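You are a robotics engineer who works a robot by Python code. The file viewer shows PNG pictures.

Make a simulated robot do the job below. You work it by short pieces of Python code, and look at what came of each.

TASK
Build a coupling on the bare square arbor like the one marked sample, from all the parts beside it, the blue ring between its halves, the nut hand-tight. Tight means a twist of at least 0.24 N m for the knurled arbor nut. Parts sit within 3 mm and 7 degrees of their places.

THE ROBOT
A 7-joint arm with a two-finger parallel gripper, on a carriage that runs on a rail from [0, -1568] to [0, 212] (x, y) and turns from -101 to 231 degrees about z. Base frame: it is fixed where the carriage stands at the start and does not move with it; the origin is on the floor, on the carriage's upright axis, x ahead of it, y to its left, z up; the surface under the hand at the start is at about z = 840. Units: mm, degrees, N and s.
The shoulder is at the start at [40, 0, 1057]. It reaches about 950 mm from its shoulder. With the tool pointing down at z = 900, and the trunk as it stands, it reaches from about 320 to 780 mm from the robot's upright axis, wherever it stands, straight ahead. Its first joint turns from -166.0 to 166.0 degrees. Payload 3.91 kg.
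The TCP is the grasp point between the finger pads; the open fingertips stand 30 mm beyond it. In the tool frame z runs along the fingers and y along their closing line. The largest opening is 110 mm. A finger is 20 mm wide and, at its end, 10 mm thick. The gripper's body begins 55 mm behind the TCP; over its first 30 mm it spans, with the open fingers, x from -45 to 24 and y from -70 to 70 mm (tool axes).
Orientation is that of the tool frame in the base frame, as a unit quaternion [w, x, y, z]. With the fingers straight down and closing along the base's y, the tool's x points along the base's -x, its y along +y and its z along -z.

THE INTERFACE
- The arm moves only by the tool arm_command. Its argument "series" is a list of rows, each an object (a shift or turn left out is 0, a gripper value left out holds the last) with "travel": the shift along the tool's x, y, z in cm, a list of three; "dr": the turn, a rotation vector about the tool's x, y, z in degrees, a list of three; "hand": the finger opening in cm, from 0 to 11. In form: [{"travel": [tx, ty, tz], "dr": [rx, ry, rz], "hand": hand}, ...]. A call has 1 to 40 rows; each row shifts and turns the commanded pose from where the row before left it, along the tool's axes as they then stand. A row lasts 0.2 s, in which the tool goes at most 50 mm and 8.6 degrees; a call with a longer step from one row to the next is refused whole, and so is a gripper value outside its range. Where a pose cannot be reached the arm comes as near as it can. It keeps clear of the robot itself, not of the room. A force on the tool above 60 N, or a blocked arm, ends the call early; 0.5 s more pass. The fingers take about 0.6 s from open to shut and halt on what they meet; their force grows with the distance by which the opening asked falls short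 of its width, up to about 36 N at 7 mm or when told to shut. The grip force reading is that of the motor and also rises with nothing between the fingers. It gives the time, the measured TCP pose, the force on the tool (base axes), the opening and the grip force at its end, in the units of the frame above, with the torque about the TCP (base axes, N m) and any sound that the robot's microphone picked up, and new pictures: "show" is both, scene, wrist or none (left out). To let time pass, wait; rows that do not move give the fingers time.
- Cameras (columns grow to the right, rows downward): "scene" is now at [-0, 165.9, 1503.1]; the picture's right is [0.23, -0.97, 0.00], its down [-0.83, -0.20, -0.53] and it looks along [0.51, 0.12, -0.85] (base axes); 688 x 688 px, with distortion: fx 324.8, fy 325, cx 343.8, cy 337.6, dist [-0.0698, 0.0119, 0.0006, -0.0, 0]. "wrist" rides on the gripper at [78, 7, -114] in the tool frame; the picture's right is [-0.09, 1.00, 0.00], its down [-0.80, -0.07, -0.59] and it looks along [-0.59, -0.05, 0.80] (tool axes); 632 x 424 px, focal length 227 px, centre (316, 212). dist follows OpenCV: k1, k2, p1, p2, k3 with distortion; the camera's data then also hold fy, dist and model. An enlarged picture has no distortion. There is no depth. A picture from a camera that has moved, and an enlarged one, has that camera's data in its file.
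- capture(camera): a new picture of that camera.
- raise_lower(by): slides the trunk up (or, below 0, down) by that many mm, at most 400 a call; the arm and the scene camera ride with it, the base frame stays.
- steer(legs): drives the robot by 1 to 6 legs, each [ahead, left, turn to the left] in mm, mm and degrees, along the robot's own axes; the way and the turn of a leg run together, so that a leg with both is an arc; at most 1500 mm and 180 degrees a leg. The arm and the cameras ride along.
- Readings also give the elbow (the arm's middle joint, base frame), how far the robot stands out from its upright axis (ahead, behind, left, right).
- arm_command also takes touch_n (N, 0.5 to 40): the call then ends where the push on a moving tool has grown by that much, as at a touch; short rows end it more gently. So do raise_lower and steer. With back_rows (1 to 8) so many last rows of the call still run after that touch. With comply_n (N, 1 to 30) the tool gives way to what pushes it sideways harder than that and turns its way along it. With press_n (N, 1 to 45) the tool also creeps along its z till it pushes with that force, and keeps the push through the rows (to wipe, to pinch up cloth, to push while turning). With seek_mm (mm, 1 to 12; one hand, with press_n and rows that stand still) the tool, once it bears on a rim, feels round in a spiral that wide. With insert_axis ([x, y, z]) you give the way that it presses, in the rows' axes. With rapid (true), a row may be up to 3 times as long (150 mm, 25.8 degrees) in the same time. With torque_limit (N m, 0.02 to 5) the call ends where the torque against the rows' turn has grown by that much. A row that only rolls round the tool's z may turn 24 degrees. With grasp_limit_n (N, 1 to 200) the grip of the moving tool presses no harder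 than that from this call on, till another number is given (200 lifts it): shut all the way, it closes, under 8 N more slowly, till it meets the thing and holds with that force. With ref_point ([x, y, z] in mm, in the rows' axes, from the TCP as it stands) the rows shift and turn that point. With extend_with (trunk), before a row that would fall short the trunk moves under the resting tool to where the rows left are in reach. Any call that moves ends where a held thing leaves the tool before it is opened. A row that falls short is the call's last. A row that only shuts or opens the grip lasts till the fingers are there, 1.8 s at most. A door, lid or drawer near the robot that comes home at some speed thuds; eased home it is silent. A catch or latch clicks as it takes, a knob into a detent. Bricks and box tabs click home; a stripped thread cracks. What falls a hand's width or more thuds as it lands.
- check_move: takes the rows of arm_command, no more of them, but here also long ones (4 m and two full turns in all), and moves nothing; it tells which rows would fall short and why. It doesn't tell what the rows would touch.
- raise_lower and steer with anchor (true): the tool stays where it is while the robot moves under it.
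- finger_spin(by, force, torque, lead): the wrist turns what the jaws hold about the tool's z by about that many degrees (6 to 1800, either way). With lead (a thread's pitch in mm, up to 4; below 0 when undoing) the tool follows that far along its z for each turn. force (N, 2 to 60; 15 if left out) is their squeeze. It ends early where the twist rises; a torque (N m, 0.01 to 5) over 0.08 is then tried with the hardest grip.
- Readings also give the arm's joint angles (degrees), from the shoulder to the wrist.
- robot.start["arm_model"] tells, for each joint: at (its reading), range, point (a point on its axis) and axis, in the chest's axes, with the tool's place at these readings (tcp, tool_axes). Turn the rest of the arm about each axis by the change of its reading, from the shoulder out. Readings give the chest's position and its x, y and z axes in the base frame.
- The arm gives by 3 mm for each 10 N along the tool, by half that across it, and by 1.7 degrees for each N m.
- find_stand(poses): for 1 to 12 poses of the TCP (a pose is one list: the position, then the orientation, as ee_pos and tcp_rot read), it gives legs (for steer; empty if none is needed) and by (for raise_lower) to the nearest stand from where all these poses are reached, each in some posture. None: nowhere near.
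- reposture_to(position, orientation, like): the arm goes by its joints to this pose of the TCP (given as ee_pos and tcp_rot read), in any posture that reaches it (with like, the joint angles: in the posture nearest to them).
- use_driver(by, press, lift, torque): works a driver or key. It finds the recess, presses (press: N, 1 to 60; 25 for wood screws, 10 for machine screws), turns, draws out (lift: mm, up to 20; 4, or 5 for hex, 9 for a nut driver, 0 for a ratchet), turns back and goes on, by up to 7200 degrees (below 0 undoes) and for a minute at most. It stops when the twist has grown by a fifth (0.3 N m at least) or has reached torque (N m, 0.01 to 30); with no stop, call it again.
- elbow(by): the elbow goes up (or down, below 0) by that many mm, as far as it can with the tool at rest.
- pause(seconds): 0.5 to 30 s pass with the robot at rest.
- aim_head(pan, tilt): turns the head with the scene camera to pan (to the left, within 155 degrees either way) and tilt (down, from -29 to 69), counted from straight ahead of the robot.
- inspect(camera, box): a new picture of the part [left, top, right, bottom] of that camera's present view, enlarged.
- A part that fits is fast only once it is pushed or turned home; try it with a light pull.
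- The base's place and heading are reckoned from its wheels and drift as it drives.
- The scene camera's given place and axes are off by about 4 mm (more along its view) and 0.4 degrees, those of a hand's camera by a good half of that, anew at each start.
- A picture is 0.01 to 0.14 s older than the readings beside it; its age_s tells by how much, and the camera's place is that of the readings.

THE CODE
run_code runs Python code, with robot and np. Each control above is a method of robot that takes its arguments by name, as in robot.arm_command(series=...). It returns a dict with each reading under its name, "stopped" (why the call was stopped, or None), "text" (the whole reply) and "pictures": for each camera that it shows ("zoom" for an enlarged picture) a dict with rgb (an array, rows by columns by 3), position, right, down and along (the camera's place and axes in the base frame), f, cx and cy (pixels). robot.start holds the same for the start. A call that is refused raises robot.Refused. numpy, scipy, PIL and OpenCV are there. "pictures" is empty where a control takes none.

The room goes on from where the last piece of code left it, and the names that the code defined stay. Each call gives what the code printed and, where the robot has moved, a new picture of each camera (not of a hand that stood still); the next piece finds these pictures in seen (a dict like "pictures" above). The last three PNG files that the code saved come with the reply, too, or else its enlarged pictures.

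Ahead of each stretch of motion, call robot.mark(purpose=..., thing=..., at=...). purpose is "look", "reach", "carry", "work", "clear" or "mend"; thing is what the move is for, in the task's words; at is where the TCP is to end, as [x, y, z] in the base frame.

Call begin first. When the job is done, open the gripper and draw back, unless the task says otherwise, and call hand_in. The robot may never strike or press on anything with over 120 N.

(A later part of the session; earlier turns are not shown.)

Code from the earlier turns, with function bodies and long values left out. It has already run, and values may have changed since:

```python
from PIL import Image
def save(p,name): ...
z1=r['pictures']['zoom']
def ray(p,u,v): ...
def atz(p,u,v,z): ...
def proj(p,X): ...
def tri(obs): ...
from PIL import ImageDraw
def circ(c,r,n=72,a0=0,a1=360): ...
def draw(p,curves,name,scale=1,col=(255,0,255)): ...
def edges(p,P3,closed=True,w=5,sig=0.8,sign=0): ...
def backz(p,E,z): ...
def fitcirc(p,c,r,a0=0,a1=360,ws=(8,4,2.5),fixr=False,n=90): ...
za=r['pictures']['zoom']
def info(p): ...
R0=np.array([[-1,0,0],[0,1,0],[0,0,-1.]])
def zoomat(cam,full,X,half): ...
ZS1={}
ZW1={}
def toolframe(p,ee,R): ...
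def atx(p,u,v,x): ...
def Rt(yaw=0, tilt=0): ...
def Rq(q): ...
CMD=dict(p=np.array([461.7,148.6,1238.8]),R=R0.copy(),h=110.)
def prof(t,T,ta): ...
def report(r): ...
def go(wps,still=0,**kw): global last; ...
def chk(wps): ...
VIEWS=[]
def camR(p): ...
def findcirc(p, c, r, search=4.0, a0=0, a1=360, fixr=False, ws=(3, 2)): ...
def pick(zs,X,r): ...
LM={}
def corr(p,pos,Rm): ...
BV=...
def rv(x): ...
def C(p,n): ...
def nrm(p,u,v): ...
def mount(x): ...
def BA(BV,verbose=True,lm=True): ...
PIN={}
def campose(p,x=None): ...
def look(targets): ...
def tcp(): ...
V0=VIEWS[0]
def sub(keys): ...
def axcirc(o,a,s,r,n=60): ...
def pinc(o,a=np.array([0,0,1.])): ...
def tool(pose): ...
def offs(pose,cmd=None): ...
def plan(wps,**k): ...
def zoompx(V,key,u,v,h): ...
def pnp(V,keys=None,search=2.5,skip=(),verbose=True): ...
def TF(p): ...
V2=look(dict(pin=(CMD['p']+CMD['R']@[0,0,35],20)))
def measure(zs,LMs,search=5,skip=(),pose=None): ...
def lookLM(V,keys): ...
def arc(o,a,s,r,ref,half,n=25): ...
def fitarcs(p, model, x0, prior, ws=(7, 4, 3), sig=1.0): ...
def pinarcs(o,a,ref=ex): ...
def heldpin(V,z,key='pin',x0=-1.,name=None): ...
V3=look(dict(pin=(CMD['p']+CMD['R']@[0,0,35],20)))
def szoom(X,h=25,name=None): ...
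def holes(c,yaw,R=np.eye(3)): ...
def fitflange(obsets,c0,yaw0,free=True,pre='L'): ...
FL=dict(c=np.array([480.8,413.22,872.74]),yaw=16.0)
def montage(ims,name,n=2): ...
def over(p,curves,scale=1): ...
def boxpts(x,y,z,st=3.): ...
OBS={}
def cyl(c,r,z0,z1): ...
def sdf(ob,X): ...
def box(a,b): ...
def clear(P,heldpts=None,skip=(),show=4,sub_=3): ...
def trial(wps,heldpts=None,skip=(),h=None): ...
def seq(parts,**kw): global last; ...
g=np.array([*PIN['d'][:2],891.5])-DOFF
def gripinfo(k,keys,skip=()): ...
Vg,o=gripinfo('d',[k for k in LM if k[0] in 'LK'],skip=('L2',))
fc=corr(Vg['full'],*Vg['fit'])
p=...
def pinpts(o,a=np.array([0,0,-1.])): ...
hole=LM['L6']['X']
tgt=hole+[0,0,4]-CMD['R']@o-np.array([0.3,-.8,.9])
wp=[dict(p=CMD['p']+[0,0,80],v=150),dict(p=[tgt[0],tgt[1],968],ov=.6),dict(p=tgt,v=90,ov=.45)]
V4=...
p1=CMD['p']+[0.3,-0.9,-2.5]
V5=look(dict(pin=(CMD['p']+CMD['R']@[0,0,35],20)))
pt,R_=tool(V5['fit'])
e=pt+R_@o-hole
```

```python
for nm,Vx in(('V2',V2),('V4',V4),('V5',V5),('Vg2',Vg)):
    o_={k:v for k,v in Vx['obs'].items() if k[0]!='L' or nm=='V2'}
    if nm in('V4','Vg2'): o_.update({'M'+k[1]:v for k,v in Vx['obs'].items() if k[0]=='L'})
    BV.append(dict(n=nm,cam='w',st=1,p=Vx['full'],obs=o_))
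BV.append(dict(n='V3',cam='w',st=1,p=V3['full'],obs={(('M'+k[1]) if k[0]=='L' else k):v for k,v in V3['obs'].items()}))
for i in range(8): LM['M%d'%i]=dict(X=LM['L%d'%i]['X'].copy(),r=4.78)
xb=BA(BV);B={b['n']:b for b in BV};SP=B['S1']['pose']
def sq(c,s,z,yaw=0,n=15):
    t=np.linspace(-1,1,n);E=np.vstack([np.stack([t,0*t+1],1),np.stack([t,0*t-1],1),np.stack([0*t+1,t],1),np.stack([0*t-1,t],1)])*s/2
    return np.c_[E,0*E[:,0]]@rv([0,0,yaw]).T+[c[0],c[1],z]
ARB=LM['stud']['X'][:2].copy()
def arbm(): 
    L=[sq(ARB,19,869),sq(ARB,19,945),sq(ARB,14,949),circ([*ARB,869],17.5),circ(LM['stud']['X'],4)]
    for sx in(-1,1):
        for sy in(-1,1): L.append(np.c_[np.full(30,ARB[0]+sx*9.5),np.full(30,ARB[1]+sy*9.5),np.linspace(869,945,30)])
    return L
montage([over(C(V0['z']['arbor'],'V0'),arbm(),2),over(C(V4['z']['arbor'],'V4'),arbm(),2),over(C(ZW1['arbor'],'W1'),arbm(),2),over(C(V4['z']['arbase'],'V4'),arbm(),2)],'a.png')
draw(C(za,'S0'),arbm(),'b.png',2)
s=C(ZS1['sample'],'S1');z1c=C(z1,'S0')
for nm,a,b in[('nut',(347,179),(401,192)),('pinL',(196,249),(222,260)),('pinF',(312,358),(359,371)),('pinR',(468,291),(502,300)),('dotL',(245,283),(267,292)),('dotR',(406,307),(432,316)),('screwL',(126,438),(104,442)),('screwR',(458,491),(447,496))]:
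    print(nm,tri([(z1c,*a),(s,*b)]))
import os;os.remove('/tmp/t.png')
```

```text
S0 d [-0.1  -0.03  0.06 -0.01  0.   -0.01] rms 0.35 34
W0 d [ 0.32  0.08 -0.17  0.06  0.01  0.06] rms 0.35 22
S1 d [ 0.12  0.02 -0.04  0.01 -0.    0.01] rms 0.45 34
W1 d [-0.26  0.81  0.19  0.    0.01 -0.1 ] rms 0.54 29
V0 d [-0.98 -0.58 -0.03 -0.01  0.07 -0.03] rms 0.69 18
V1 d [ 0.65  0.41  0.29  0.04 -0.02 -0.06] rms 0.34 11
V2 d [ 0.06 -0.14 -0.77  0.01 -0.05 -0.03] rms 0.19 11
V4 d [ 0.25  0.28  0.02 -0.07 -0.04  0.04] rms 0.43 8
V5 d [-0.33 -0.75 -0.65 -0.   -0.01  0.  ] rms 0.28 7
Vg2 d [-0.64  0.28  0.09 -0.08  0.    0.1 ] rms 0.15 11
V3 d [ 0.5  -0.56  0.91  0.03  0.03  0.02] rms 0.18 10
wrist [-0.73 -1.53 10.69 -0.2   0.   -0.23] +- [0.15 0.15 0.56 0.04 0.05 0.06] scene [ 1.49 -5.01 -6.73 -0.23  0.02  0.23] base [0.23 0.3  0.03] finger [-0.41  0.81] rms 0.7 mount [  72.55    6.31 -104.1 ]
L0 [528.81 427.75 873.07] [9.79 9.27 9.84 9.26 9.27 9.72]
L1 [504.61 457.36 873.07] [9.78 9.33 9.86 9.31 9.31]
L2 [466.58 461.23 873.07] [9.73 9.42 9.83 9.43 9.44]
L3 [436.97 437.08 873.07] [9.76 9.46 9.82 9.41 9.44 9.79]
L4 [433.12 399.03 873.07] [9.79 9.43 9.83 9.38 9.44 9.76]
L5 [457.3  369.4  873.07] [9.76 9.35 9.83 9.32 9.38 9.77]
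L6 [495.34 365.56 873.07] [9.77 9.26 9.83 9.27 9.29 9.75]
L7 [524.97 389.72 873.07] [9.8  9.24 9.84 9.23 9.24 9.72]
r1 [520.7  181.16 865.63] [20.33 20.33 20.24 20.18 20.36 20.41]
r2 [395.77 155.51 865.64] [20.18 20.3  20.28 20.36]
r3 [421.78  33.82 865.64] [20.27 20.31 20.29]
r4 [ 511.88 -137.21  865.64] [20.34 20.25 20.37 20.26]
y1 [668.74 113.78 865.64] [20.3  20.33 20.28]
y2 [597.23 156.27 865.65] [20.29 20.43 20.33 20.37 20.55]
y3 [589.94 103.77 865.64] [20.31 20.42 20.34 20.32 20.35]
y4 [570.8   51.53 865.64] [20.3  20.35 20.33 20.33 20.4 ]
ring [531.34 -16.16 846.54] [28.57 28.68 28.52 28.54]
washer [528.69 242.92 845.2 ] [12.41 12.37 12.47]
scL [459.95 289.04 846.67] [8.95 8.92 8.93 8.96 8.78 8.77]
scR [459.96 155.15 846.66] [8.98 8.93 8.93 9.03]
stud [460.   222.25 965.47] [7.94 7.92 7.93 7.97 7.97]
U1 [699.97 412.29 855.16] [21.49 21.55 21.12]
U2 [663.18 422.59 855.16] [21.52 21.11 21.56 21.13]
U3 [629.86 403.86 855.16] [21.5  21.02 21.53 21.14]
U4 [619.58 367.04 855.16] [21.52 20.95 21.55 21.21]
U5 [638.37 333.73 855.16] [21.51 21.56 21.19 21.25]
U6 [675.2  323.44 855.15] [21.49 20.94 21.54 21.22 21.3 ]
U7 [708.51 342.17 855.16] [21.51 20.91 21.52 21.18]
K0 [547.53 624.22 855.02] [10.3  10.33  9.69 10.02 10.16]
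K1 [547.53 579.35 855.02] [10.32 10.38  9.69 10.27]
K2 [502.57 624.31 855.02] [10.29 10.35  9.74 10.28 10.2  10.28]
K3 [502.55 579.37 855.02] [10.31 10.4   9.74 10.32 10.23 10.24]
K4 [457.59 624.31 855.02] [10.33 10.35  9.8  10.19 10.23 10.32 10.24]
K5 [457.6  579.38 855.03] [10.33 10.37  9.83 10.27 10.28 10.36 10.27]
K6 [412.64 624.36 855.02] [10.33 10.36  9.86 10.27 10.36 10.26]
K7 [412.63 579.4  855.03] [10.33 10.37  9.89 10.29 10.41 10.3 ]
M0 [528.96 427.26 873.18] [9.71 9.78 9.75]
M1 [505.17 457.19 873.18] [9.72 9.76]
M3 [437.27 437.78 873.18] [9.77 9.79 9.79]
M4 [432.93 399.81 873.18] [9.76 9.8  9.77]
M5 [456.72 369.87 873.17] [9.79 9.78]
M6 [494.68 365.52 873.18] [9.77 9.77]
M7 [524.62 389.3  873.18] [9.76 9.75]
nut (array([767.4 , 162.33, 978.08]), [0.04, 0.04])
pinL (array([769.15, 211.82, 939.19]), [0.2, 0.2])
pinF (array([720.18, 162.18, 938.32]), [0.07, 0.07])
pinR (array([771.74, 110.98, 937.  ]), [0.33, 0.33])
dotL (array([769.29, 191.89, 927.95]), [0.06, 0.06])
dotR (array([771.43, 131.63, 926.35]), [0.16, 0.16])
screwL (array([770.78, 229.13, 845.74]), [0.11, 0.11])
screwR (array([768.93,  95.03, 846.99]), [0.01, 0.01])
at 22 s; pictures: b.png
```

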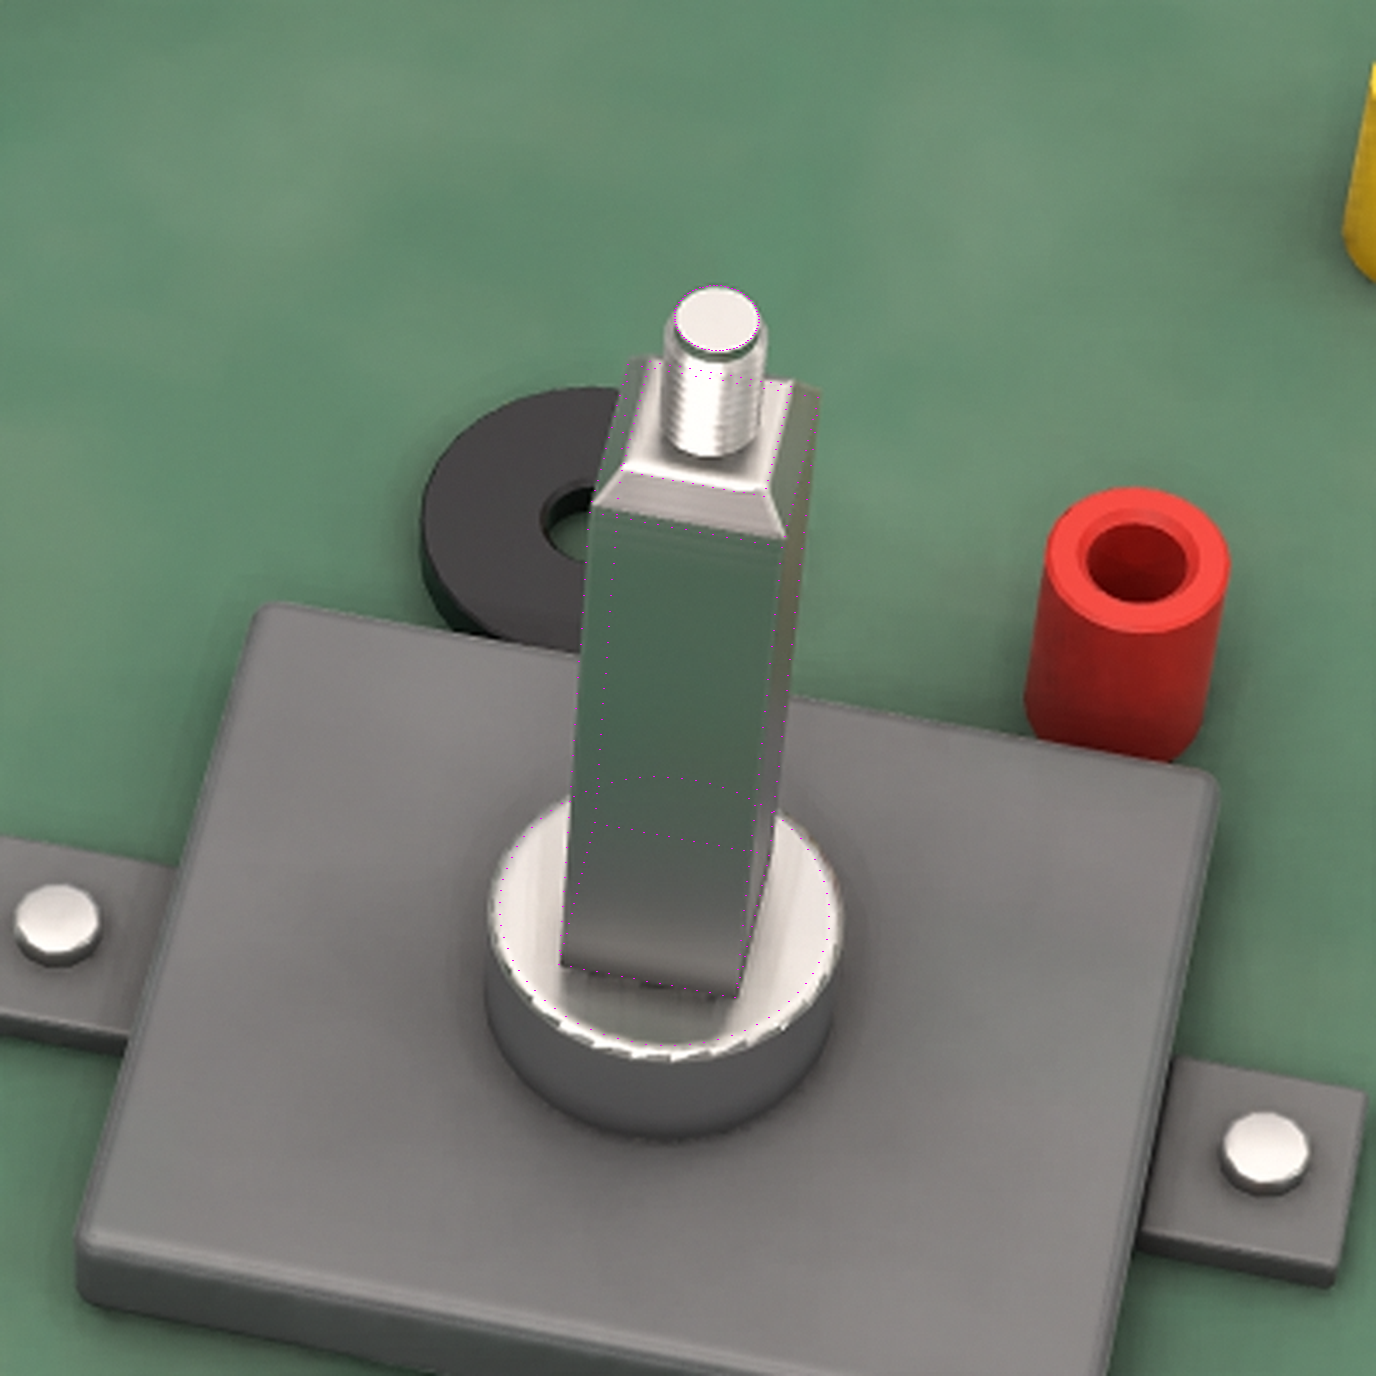

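View /workdir/runs/start0/a.png

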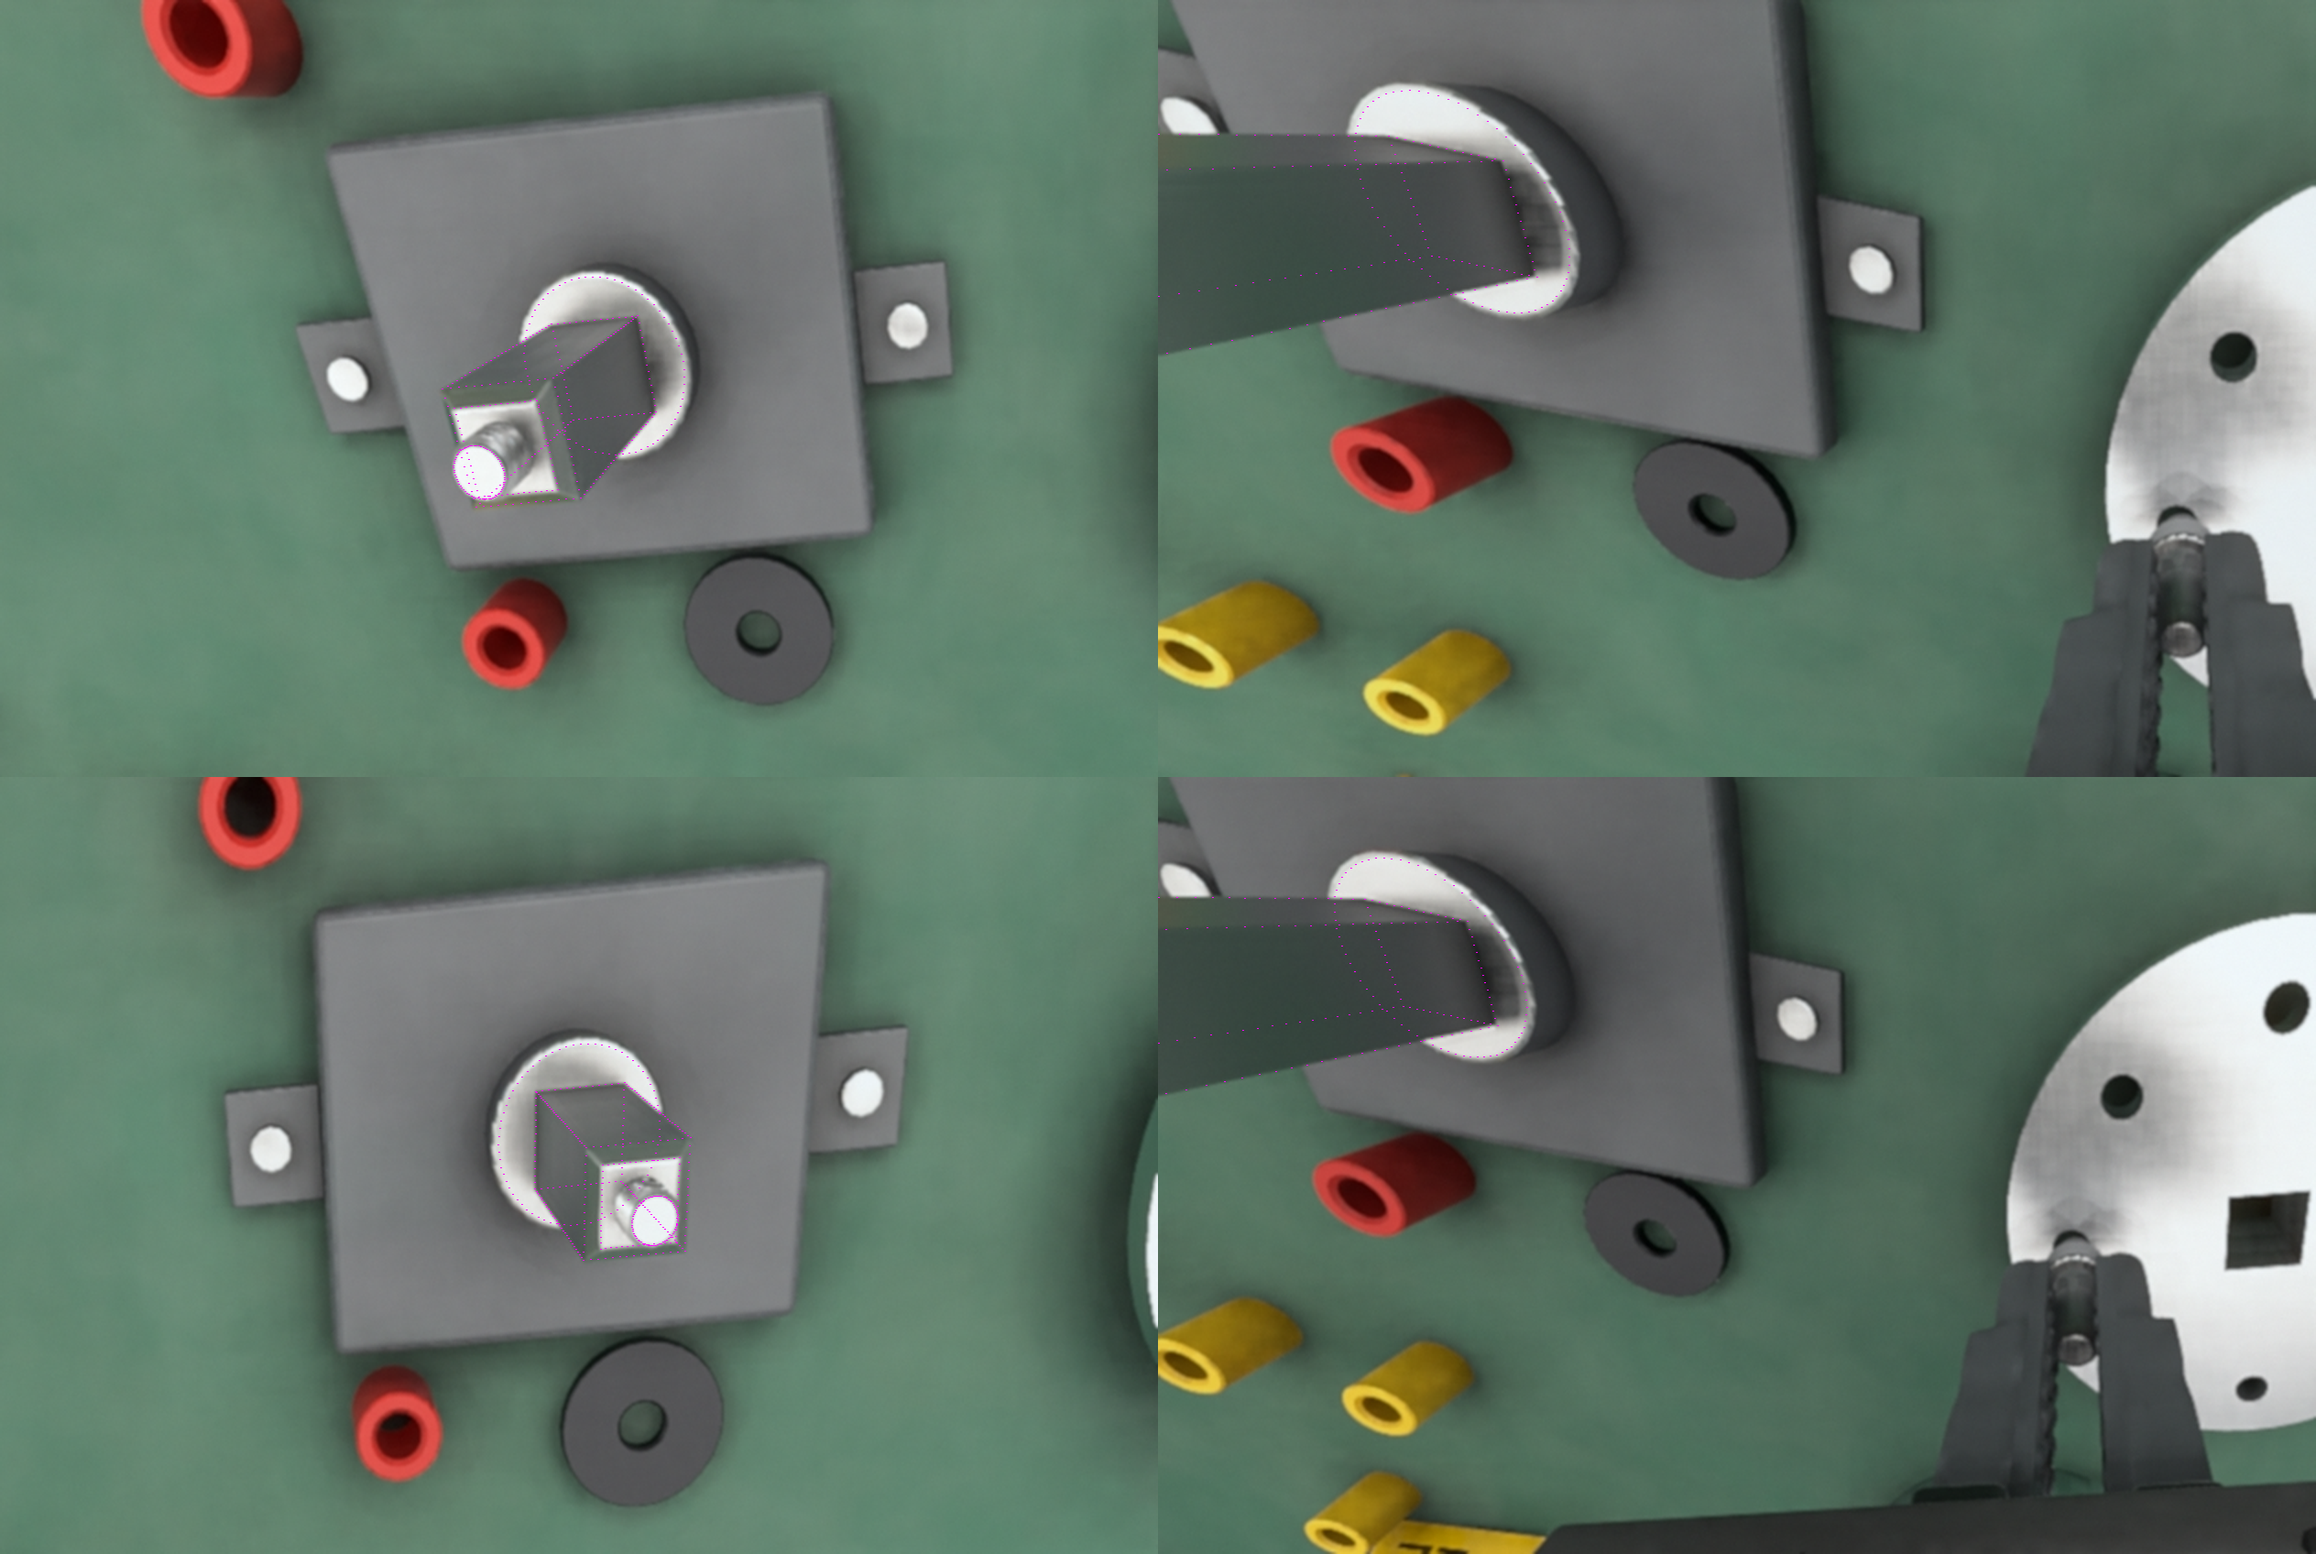

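```python
for Vx in VIEWS: Vx['pose']=campose(Vx['full'])
x=fitflange([(B['V5']['pose'],V5['obs'],227)],[480.9,413.4,873.15],16,free=False)
FL=dict(c=x[:3],yaw=x[3])
for i,h in enumerate(holes(FL['c'],FL['yaw'])): LM['L%d'%i]['X']=h
for i in range(8): del LM['M%d'%i]
def over(p,curves,scale=1,col=(255,0,255)):
    im=Image.fromarray(p['rgb']).resize((p['rgb'].shape[1]*scale,p['rgb'].shape[0]*scale),Image.LANCZOS);d=ImageDraw.Draw(im)
    for Cc in curves:
        for u,v in proj(p,Cc):
            u=(u+.5)*scale-.5;v=(v+.5)*scale-.5;d.point((u,v),fill=col);d.point((u+1,v),fill=col)
    return im
OBS['in2']=cyl(LM['L2']['X'],5.,872,909.2);OBS['in6']=cyl(LM['L6']['X'],5.,872,909.2)
robot.mark(purpose='clear',thing='second pin',at=CMD['p'].tolist())
seq([20])
hov=np.array([*FL['c'][:2],943.])-[0.5,-0.4,0.8]
wp=[dict(p=CMD['p']+[0,0,38],v=120),dict(p=hov+[0,0,8],R=Rt(FL['yaw']),h=110,v=100,ov=.2),dict(p=hov,v=40,ov=.15)]
if trial(wp)>2.5:
    robot.mark(purpose='reach',thing='lower half, by its two pins',at=[*FL['c'][:2],916])
    seq([wp])
    V6=look(dict(L=(LM['L6']['X']+[0,0,25],22),R=(LM['L2']['X']+[0,0,25],22),fl=(FL['c'],60)))
    pnp(V6,[k for k in LM if k[0] in 'L'],skip=('L2','L6'))
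    pt,R_=tool(V6['fit']);print('centre in tool',R_.T@(FL['c']-pt),'yaw',np.degrees(np.arctan2(-R_[1,0],-R_[0,0])))
    montage([over(corr(V6['z'][k],*V6['fit']),pinc(LM[h]['X']-[0,0,10])+[np.array([[xx,s*55,zz] for xx in np.linspace(-10,10,21) for zz in(30,)])@R_.T+pt]) for k,h,s in(('L','L6',-1),('R','L2',1))],'a.png')
```

```text
flange [481.1  413.34 873.15  16.27  -0.     0.  ] rms 0.53
t 22.6 ee [496.3, 365.5, 915.3] d [1.04 0.37 1.45] dR [ 0.1   0.13 -0.13] F [0.4, -0.1, 0.4] M [-0.01, -0.01, 0.03] open 19.5 0.0 q [-23.9, 29.8, -5.7, 109.7, 4.4, 40.8, -0.3]  
  > mean force: [-0.02, 0.49, -0.19]
  > joints allow a turn about the tool's z of: [220.0, -230.0]
clearance [(('finger', 'in6'), 3.0), (('finger', 'in2'), 3.0), (('finger', 'lower'), 11.1), (('finger', 'table'), 44.1)]
t 25.0 ee [482.0, 413.7, 943.8] d [ 1.4  -0.04  1.6 ] dR [ 0.    0.   -0.17] F [0.3, 0.2, -0.2] M [-0.02, -0.01, -0.05] open 109.6 0.0 q [-30.6, 27.4, -6.7, 107.8, 4.4, 45.0, 5.4]  
  > joints allow a turn about the tool's z of: [210.0, -230.0]
pnp {'L0': 0.2, 'L1': 0.4, 'L3': 0.3, 'L4': 0.1, 'L5': 0.0, 'L7': 0.3} corr [ 0.02 -0.25 -0.1   0.01 -0.01  0.11] 
  true-cmd [ 1.33 -0.07  1.78] [0.13 0.04 0.02]
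centre in tool [ 0.88 -0.26 70.83] yaw 16.292367505345254
at 25 s; pictures: scene, wrist, a.png
```

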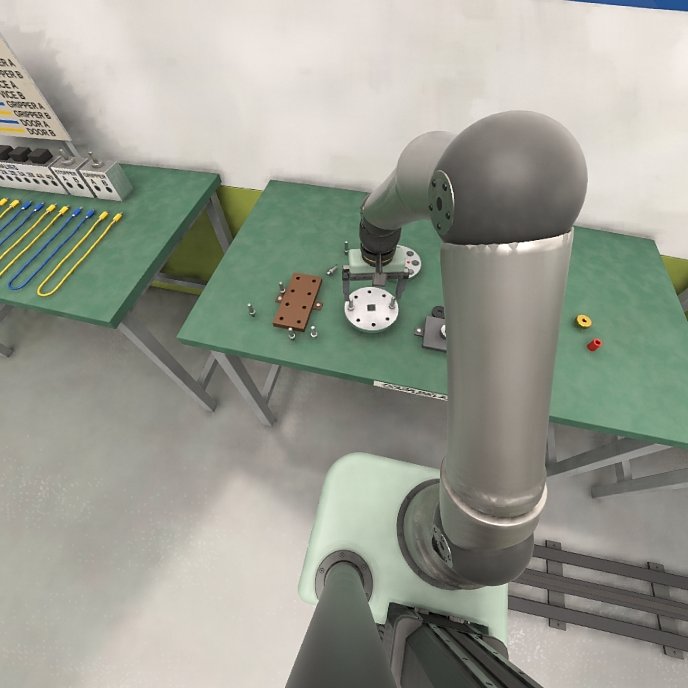

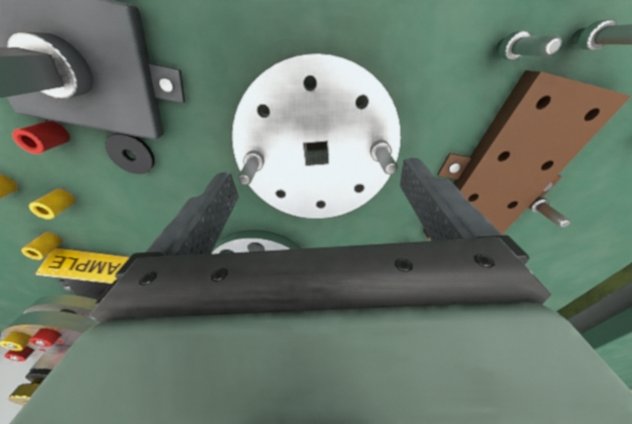

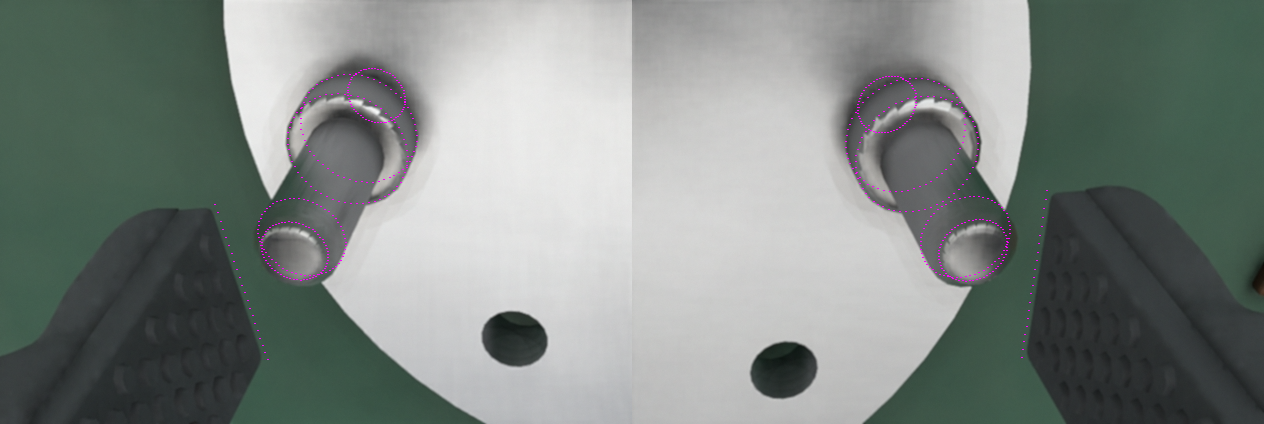

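```python
p1=CMD['p']+CMD['R']@[0.8,-0.26,2.5]
seq([[dict(p=p1,v=15,ta=.2),dict(p=p1+[0,0,-7],v=10,ta=.2,ov=.1),dict(p=p1+[0,0,-27],v=24,ta=.2,ov=.2)],'s','s'],touch_n=7)
V7=look(dict(L=(LM['L6']['X']+[0,0,20],22),R=(LM['L2']['X']+[0,0,20],22),fl=(FL['c'],60)))
pnp(V7,[k for k in LM if k[0] in 'L'],skip=('L2','L6'))
pt,R_=tool(V7['fit']);print('centre in tool',R_.T@(FL['c']-pt),'yaw',np.degrees(np.arctan2(-R_[1,0],-R_[0,0])))
montage([over(corr(V7['z'][k],*V7['fit']),pinc(LM[h]['X']-[0,0,10])) for k,h,s in(('L','L6',-1),('R','L2',1))],'a.png')
```

```text
t 27.8 ee [480.7, 413.3, 912.7] d [0.8  0.03 0.  ] dR [ 0.    0.   -0.17] F [0.0, 0.1, -0.7] M [0.01, 0.02, -0.01] open 109.6 0.0 q [-30.3, 30.3, -6.2, 109.0, 4.8, 40.9, 5.1]  
  > mean force: [0.18, -0.1, 0.19]
  > joints allow a turn about the tool's z of: [210.0, -230.0]
pnp {'L0': 0.1, 'L1': 0.0, 'L3': 0.2, 'L4': 0.1, 'L5': 0.1, 'L7': 0.3} corr [ 0.79 -0.19 -0.91 -0.02 -0.01  0.02] 
  true-cmd [0.8  0.19 0.59] [0.08 0.09 0.05]
centre in tool [-0.39 -0.29 40.14] yaw 16.31491977458387
at 28 s; pictures: scene, wrist, a.png
```

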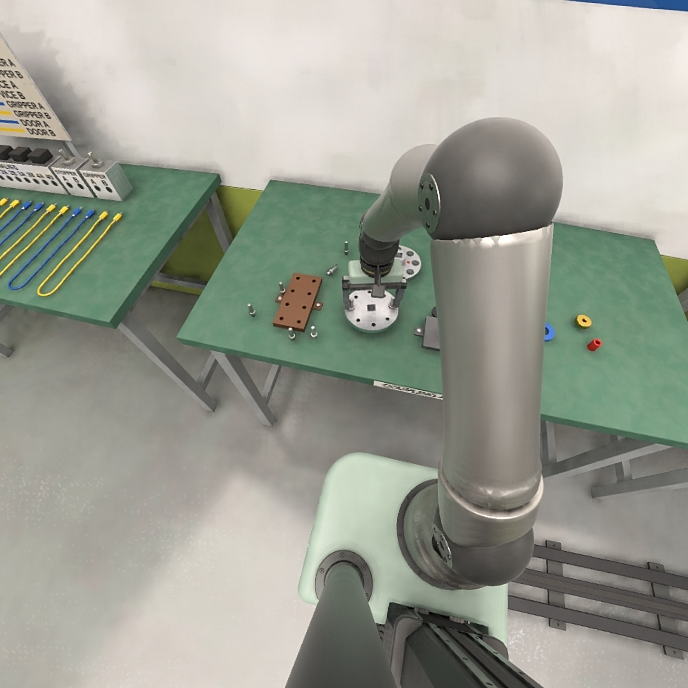

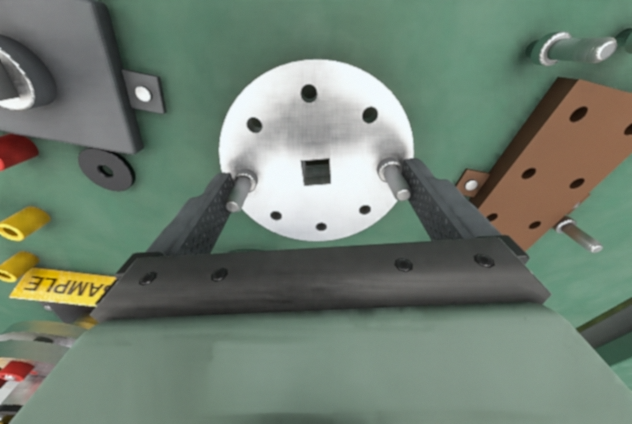

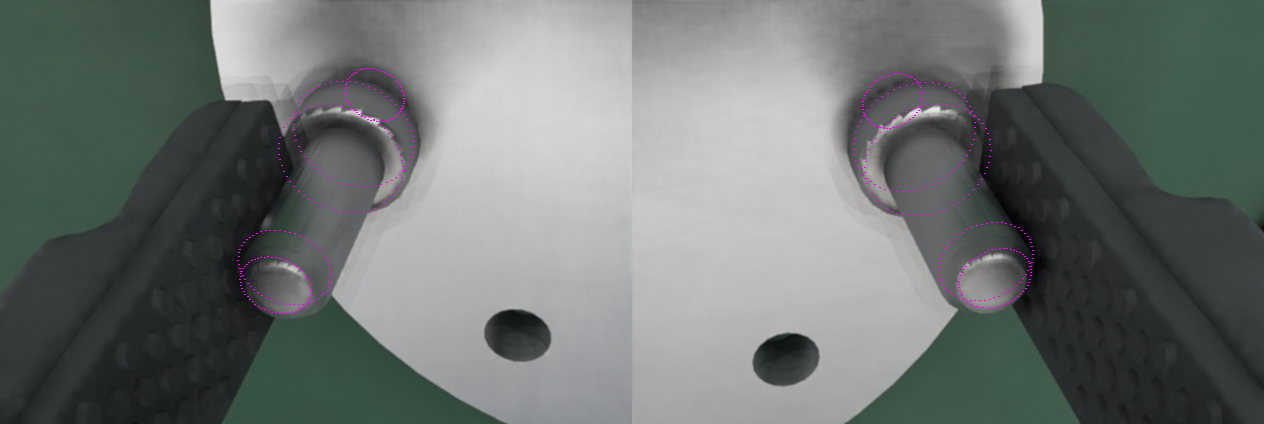

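```python
robot.mark(purpose='carry',thing='lower half',at=[ARB[0],ARB[1],942])
seq([92,'s',[dict(p=CMD['p']+[0,0,9],v=20,ta=.3)],'s','s','s'])
def flange_in_tool(c0,tag='fl',name=None,skip=(2,6),yaw0=0,rad=4.86):
    full=robot.capture(camera='wrist')['pictures']['wrist'];T=TF(full)
    # work in a frame with z up: tool frame turned by R0
    pm,Rm=mount(xb);pose=(R0@pm,R0@Rm);fu=corr(full,*pose);H=holes(c0,yaw0);zs={}
    for i in range(8):
        if i in skip: continue
        if pick({a:corr(b,*pose) for a,b in zs.items()},H[i],9) is None: zs[i]=zoomat('wrist',fu,H[i],50)
    o=measure(zs,{'L%d'%i:dict(X=H[i],r=rad) for i in range(8) if i not in skip},4,pose=pose);print(list(o))
    return fitflange([(pose,o,227)],c0,yaw0)
xf=flange_in_tool([0.4,-.3,-40.1])
V8=look(dict(L=(LM['L6']['X']+[0,0,28],22),R=(LM['L2']['X']+[0,0,28],22)))
montage([Image.fromarray(V8['z'][k]['rgb']) for k in 'LR'],'a.png')
szoom(FL['c'],35,'b.png')
```

```text
t 33.4 ee [481.2, 413.1, 923.1] d [ 1.3  -0.17  1.4 ] dR [ 0.13 -0.1  -0.17] F [0.3, 0.9, 0.8] M [0.05, 0.02, -0.06] open 92.7 2.1 q [-30.3, 29.2, -6.3, 108.9, 4.6, 42.0, 5.2]  
  > mean force: [0.22, 0.07, 0.47]
  > joints allow a turn about the tool's z of: [210.0, -230.0]
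['L3', 'L4', 'L5']
flange [  0.63   0.33 -50.24  -0.04  -0.15   0.05] rms 0.34
at 33 s; pictures: scene, wrist, a.png, b.png
```

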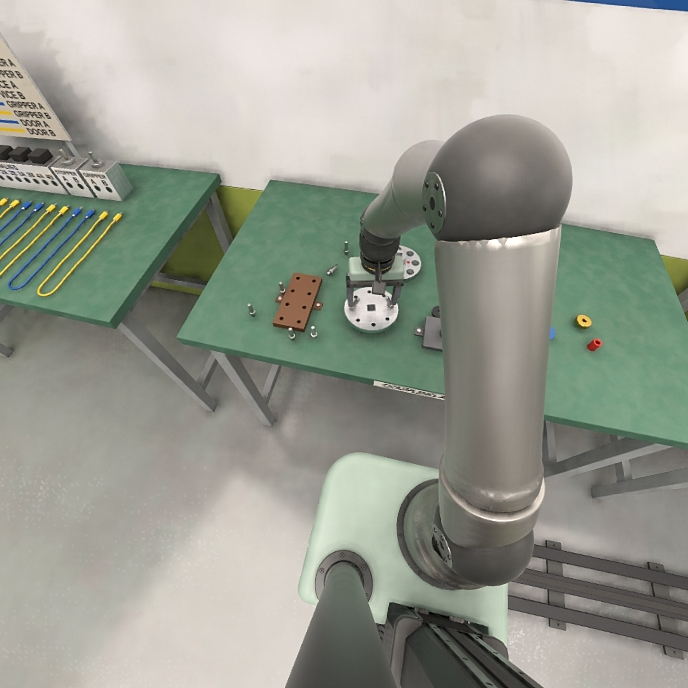

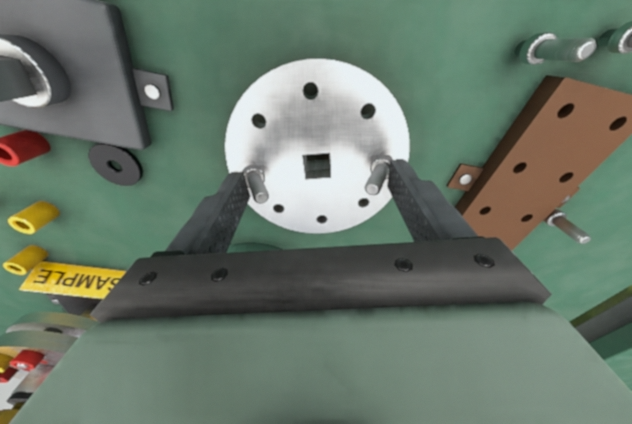

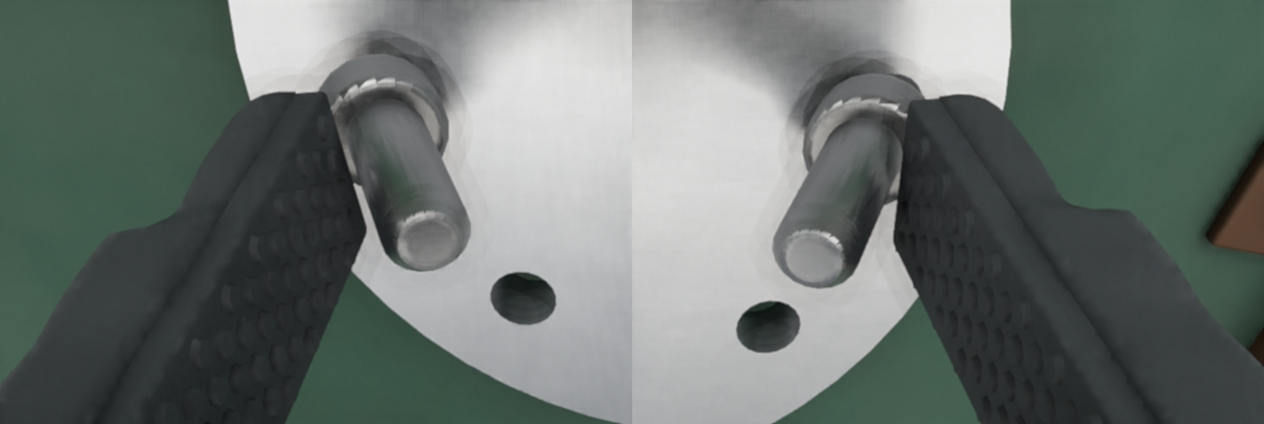

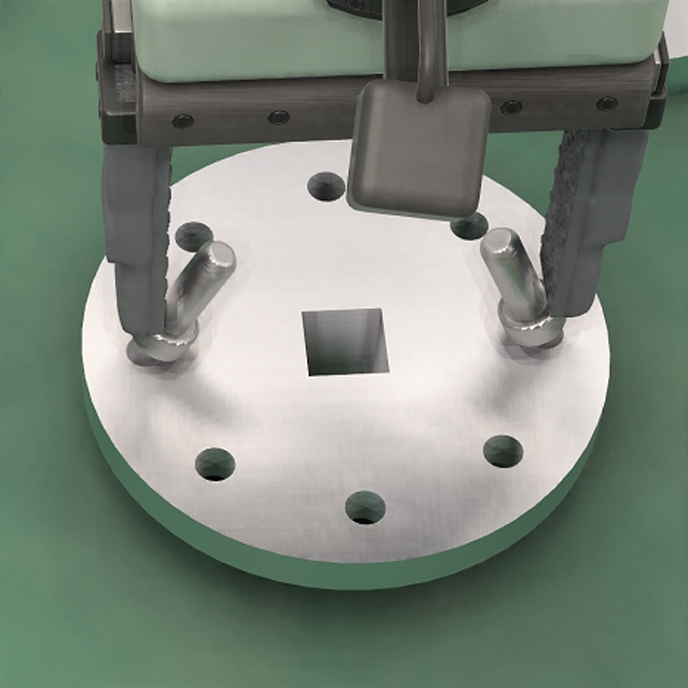

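```python
pnp(V8,[k for k in LM if k[0] in 'Kr' or k in('scL','washer')])
x=fitflange([(V8['fit'],measure(V8['z'],sub('L'),2,skip=('L2','L6'),pose=V8['fit']),227)],FL['c'],16.2,free=False)
pt,R_=tool(V8['fit']);print(pt,R_.T@(x[:3]-pt))
sL=szoom(LM['L2']['X']+[0,0,12],12,'a.png');sR=szoom(LM['L6']['X']+[0,0,12],12,'b.png');print(sL['f'])
zoompx(V8,'L2',252,180,30);zoompx(V8,'R2',380,172,30)
montage([over(V8['z'][k] | dict(position=V8['fit'][0]),[],2) for k in('L2','R2')],'c.png')
```

```text
pnp {'washer': 0.1, 'K2': 0.3, 'K3': 0.0, 'K4': 0.3, 'K5': 0.4, 'K6': 0.1, 'K7': 0.2} corr [ 0.28  0.73  0.59 -0.04  0.01  0.01] 
  true-cmd [ 0.59 -0.47  1.5 ] [ 0.17 -0.05 -0.08]
flange [480.92 413.41 873.15  16.15  -0.     0.  ] rms 0.4
[480.49 412.8  923.2 ] [-0.5   0.33 50.05]
4560.2
at 33 s; pictures: a.png, b.png
```

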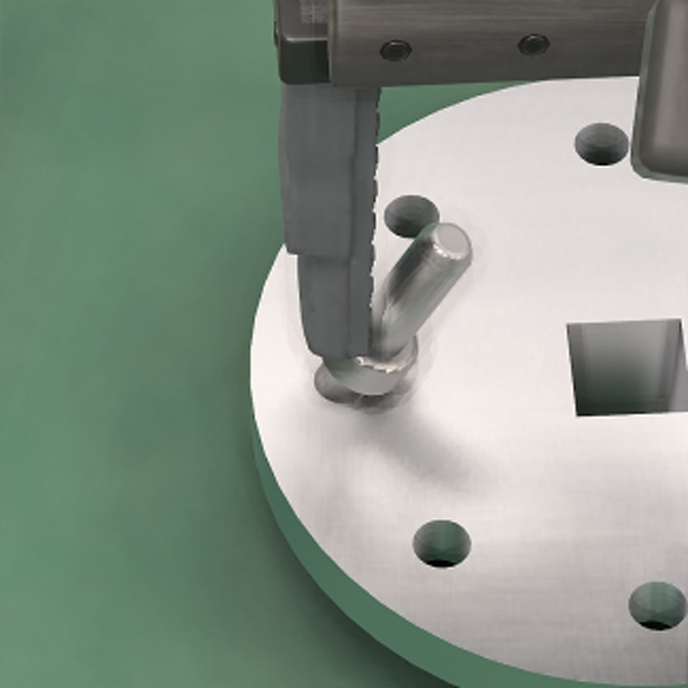

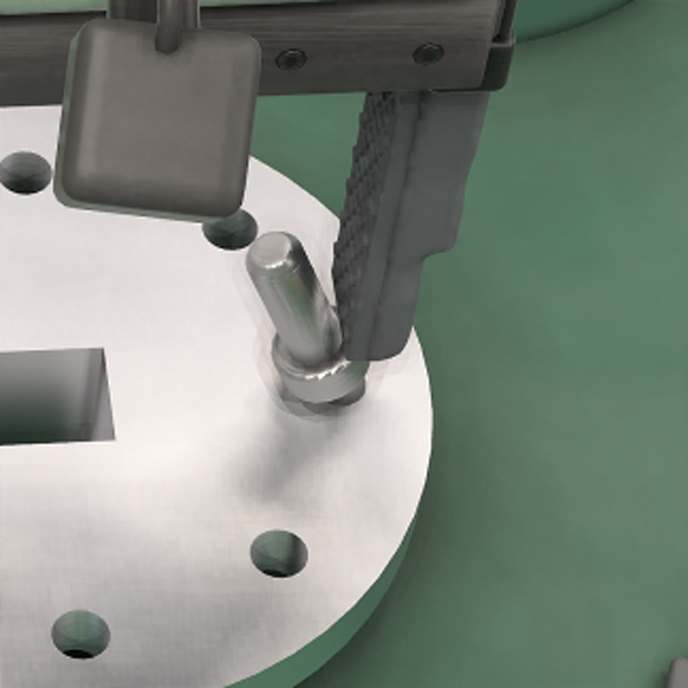

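View /workdir/runs/start0/c.png

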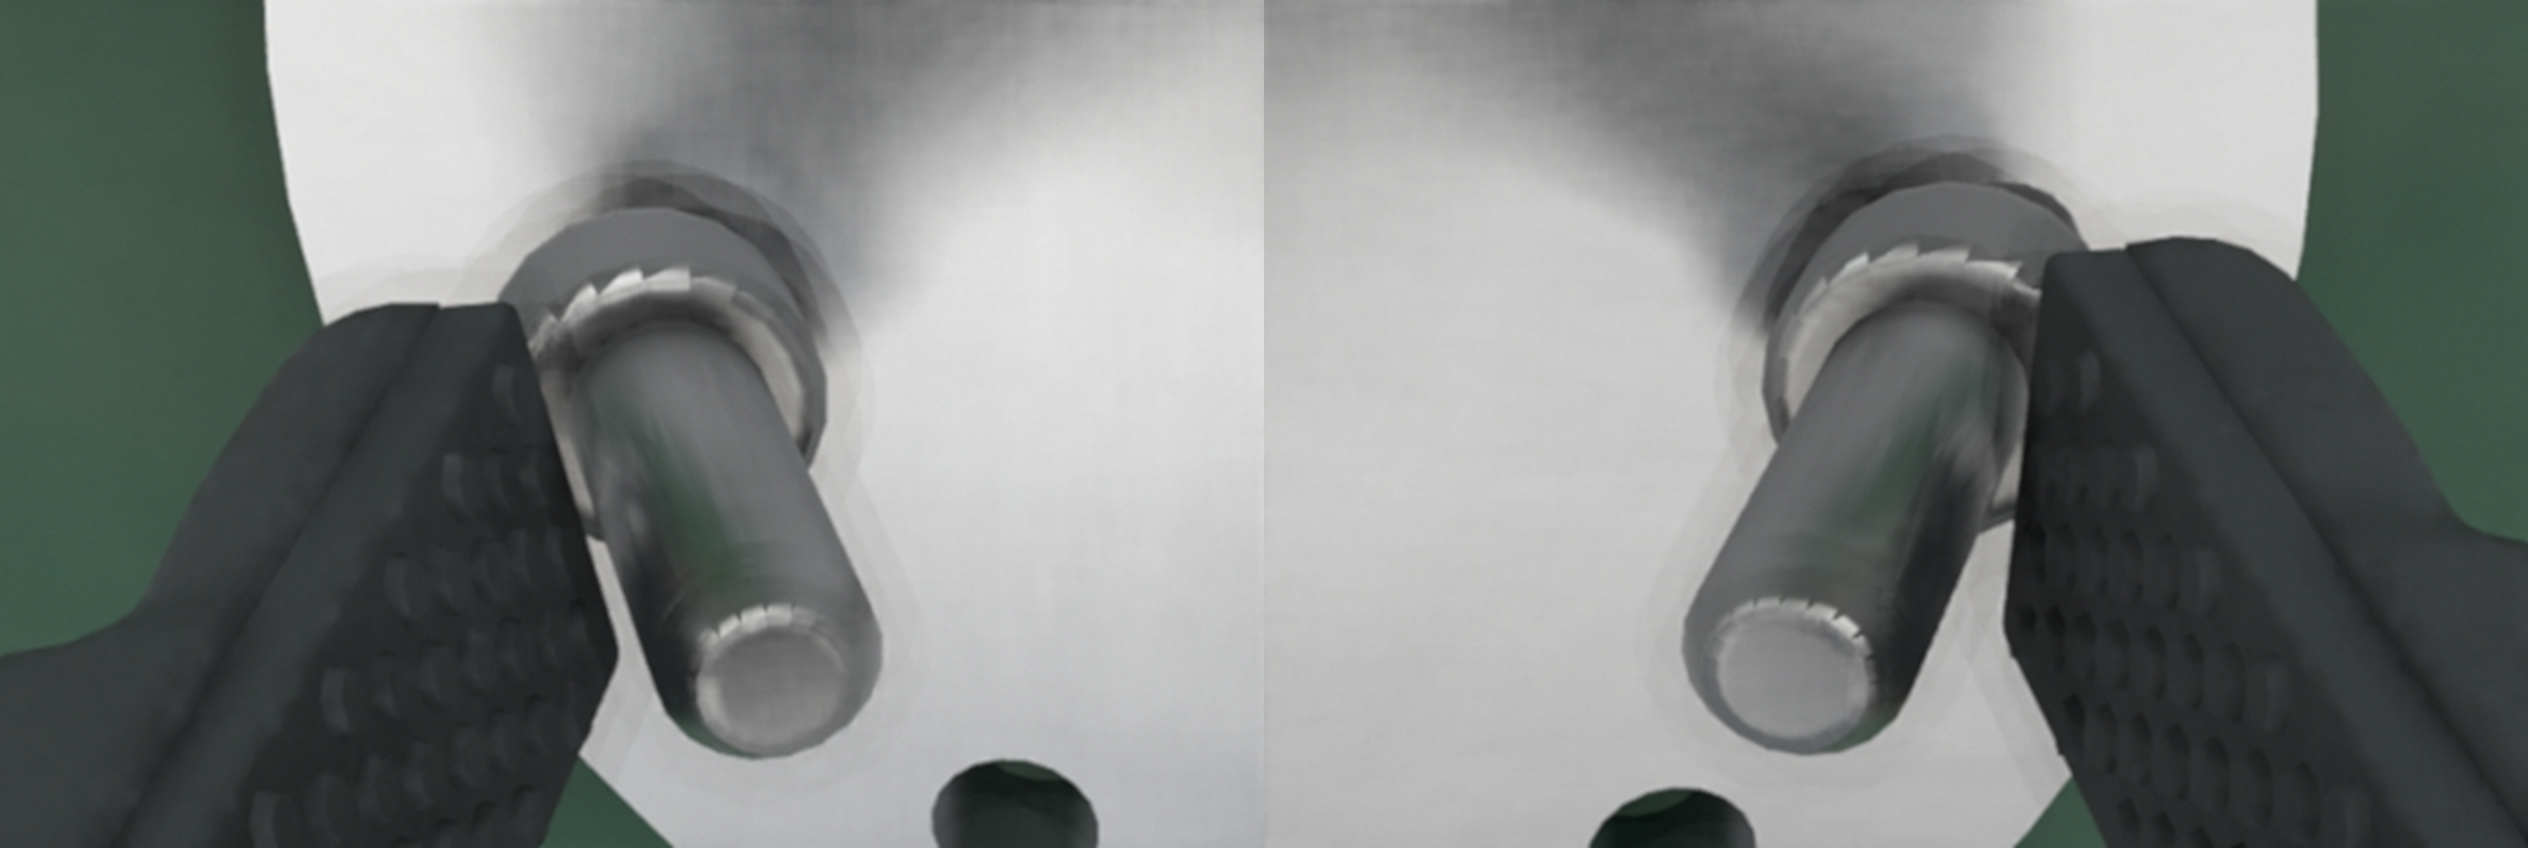

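```python
FL=dict(c=x[:3],yaw=x[3])
for i,h in enumerate(holes(FL['c'],FL['yaw'])): LM['L%d'%i]['X']=h
wL=corr(V8['z']['L'],*V8['fit']);wR=corr(V8['z']['R'],*V8['fit'])
t2,e=tri([(sL,447,241),(wR,813-632,259)]);t6,e6=tri([(sR,270,249),(wL,428,238)])
print(R_.T@(t2-pt),e,R_.T@(t6-pt),e6, 'holes',R_.T@(LM['L2']['X']-pt),R_.T@(LM['L6']['X']-pt))
PROF=[(0,4.0),(.5,4.5),(10,4.5),(10.5,7.7),(17.5,7.7),(18,5),(44.5,5),(46,3.6)]
ims=[]
for t,h,ws,ss in((t2,'L2',wR,sL),(t6,'L6',wL,sR)):
    a=t-(LM[h]['X']+[0,0,0]);print(np.linalg.norm(a),np.degrees(np.arccos(a[2]/np.linalg.norm(a))));a/=np.linalg.norm(a)
    ims+=[over(ws,pinc(t-46*a,a)+[circ(LM[h]['X'],4.86)],2),over(ss,pinc(t-46*a,a)+[circ(LM[h]['X'],4.86)],2).crop((200,300,1376,1089))]
montage(ims,'d.png')
Image.open('d.png').resize((1896,1272)).save('a.png')
```

```text
[-0.04 32.99 11.73] [0.03, 0.03] [  0.09 -33.66  11.01] [0.4, 0.4] holes [-0.54 50.33 50.18] [ -0.47 -49.66  49.92]
42.18637380616583 24.432235013897873
42.07704688711623 22.232248262204873
at 33 s; pictures: a.png
```

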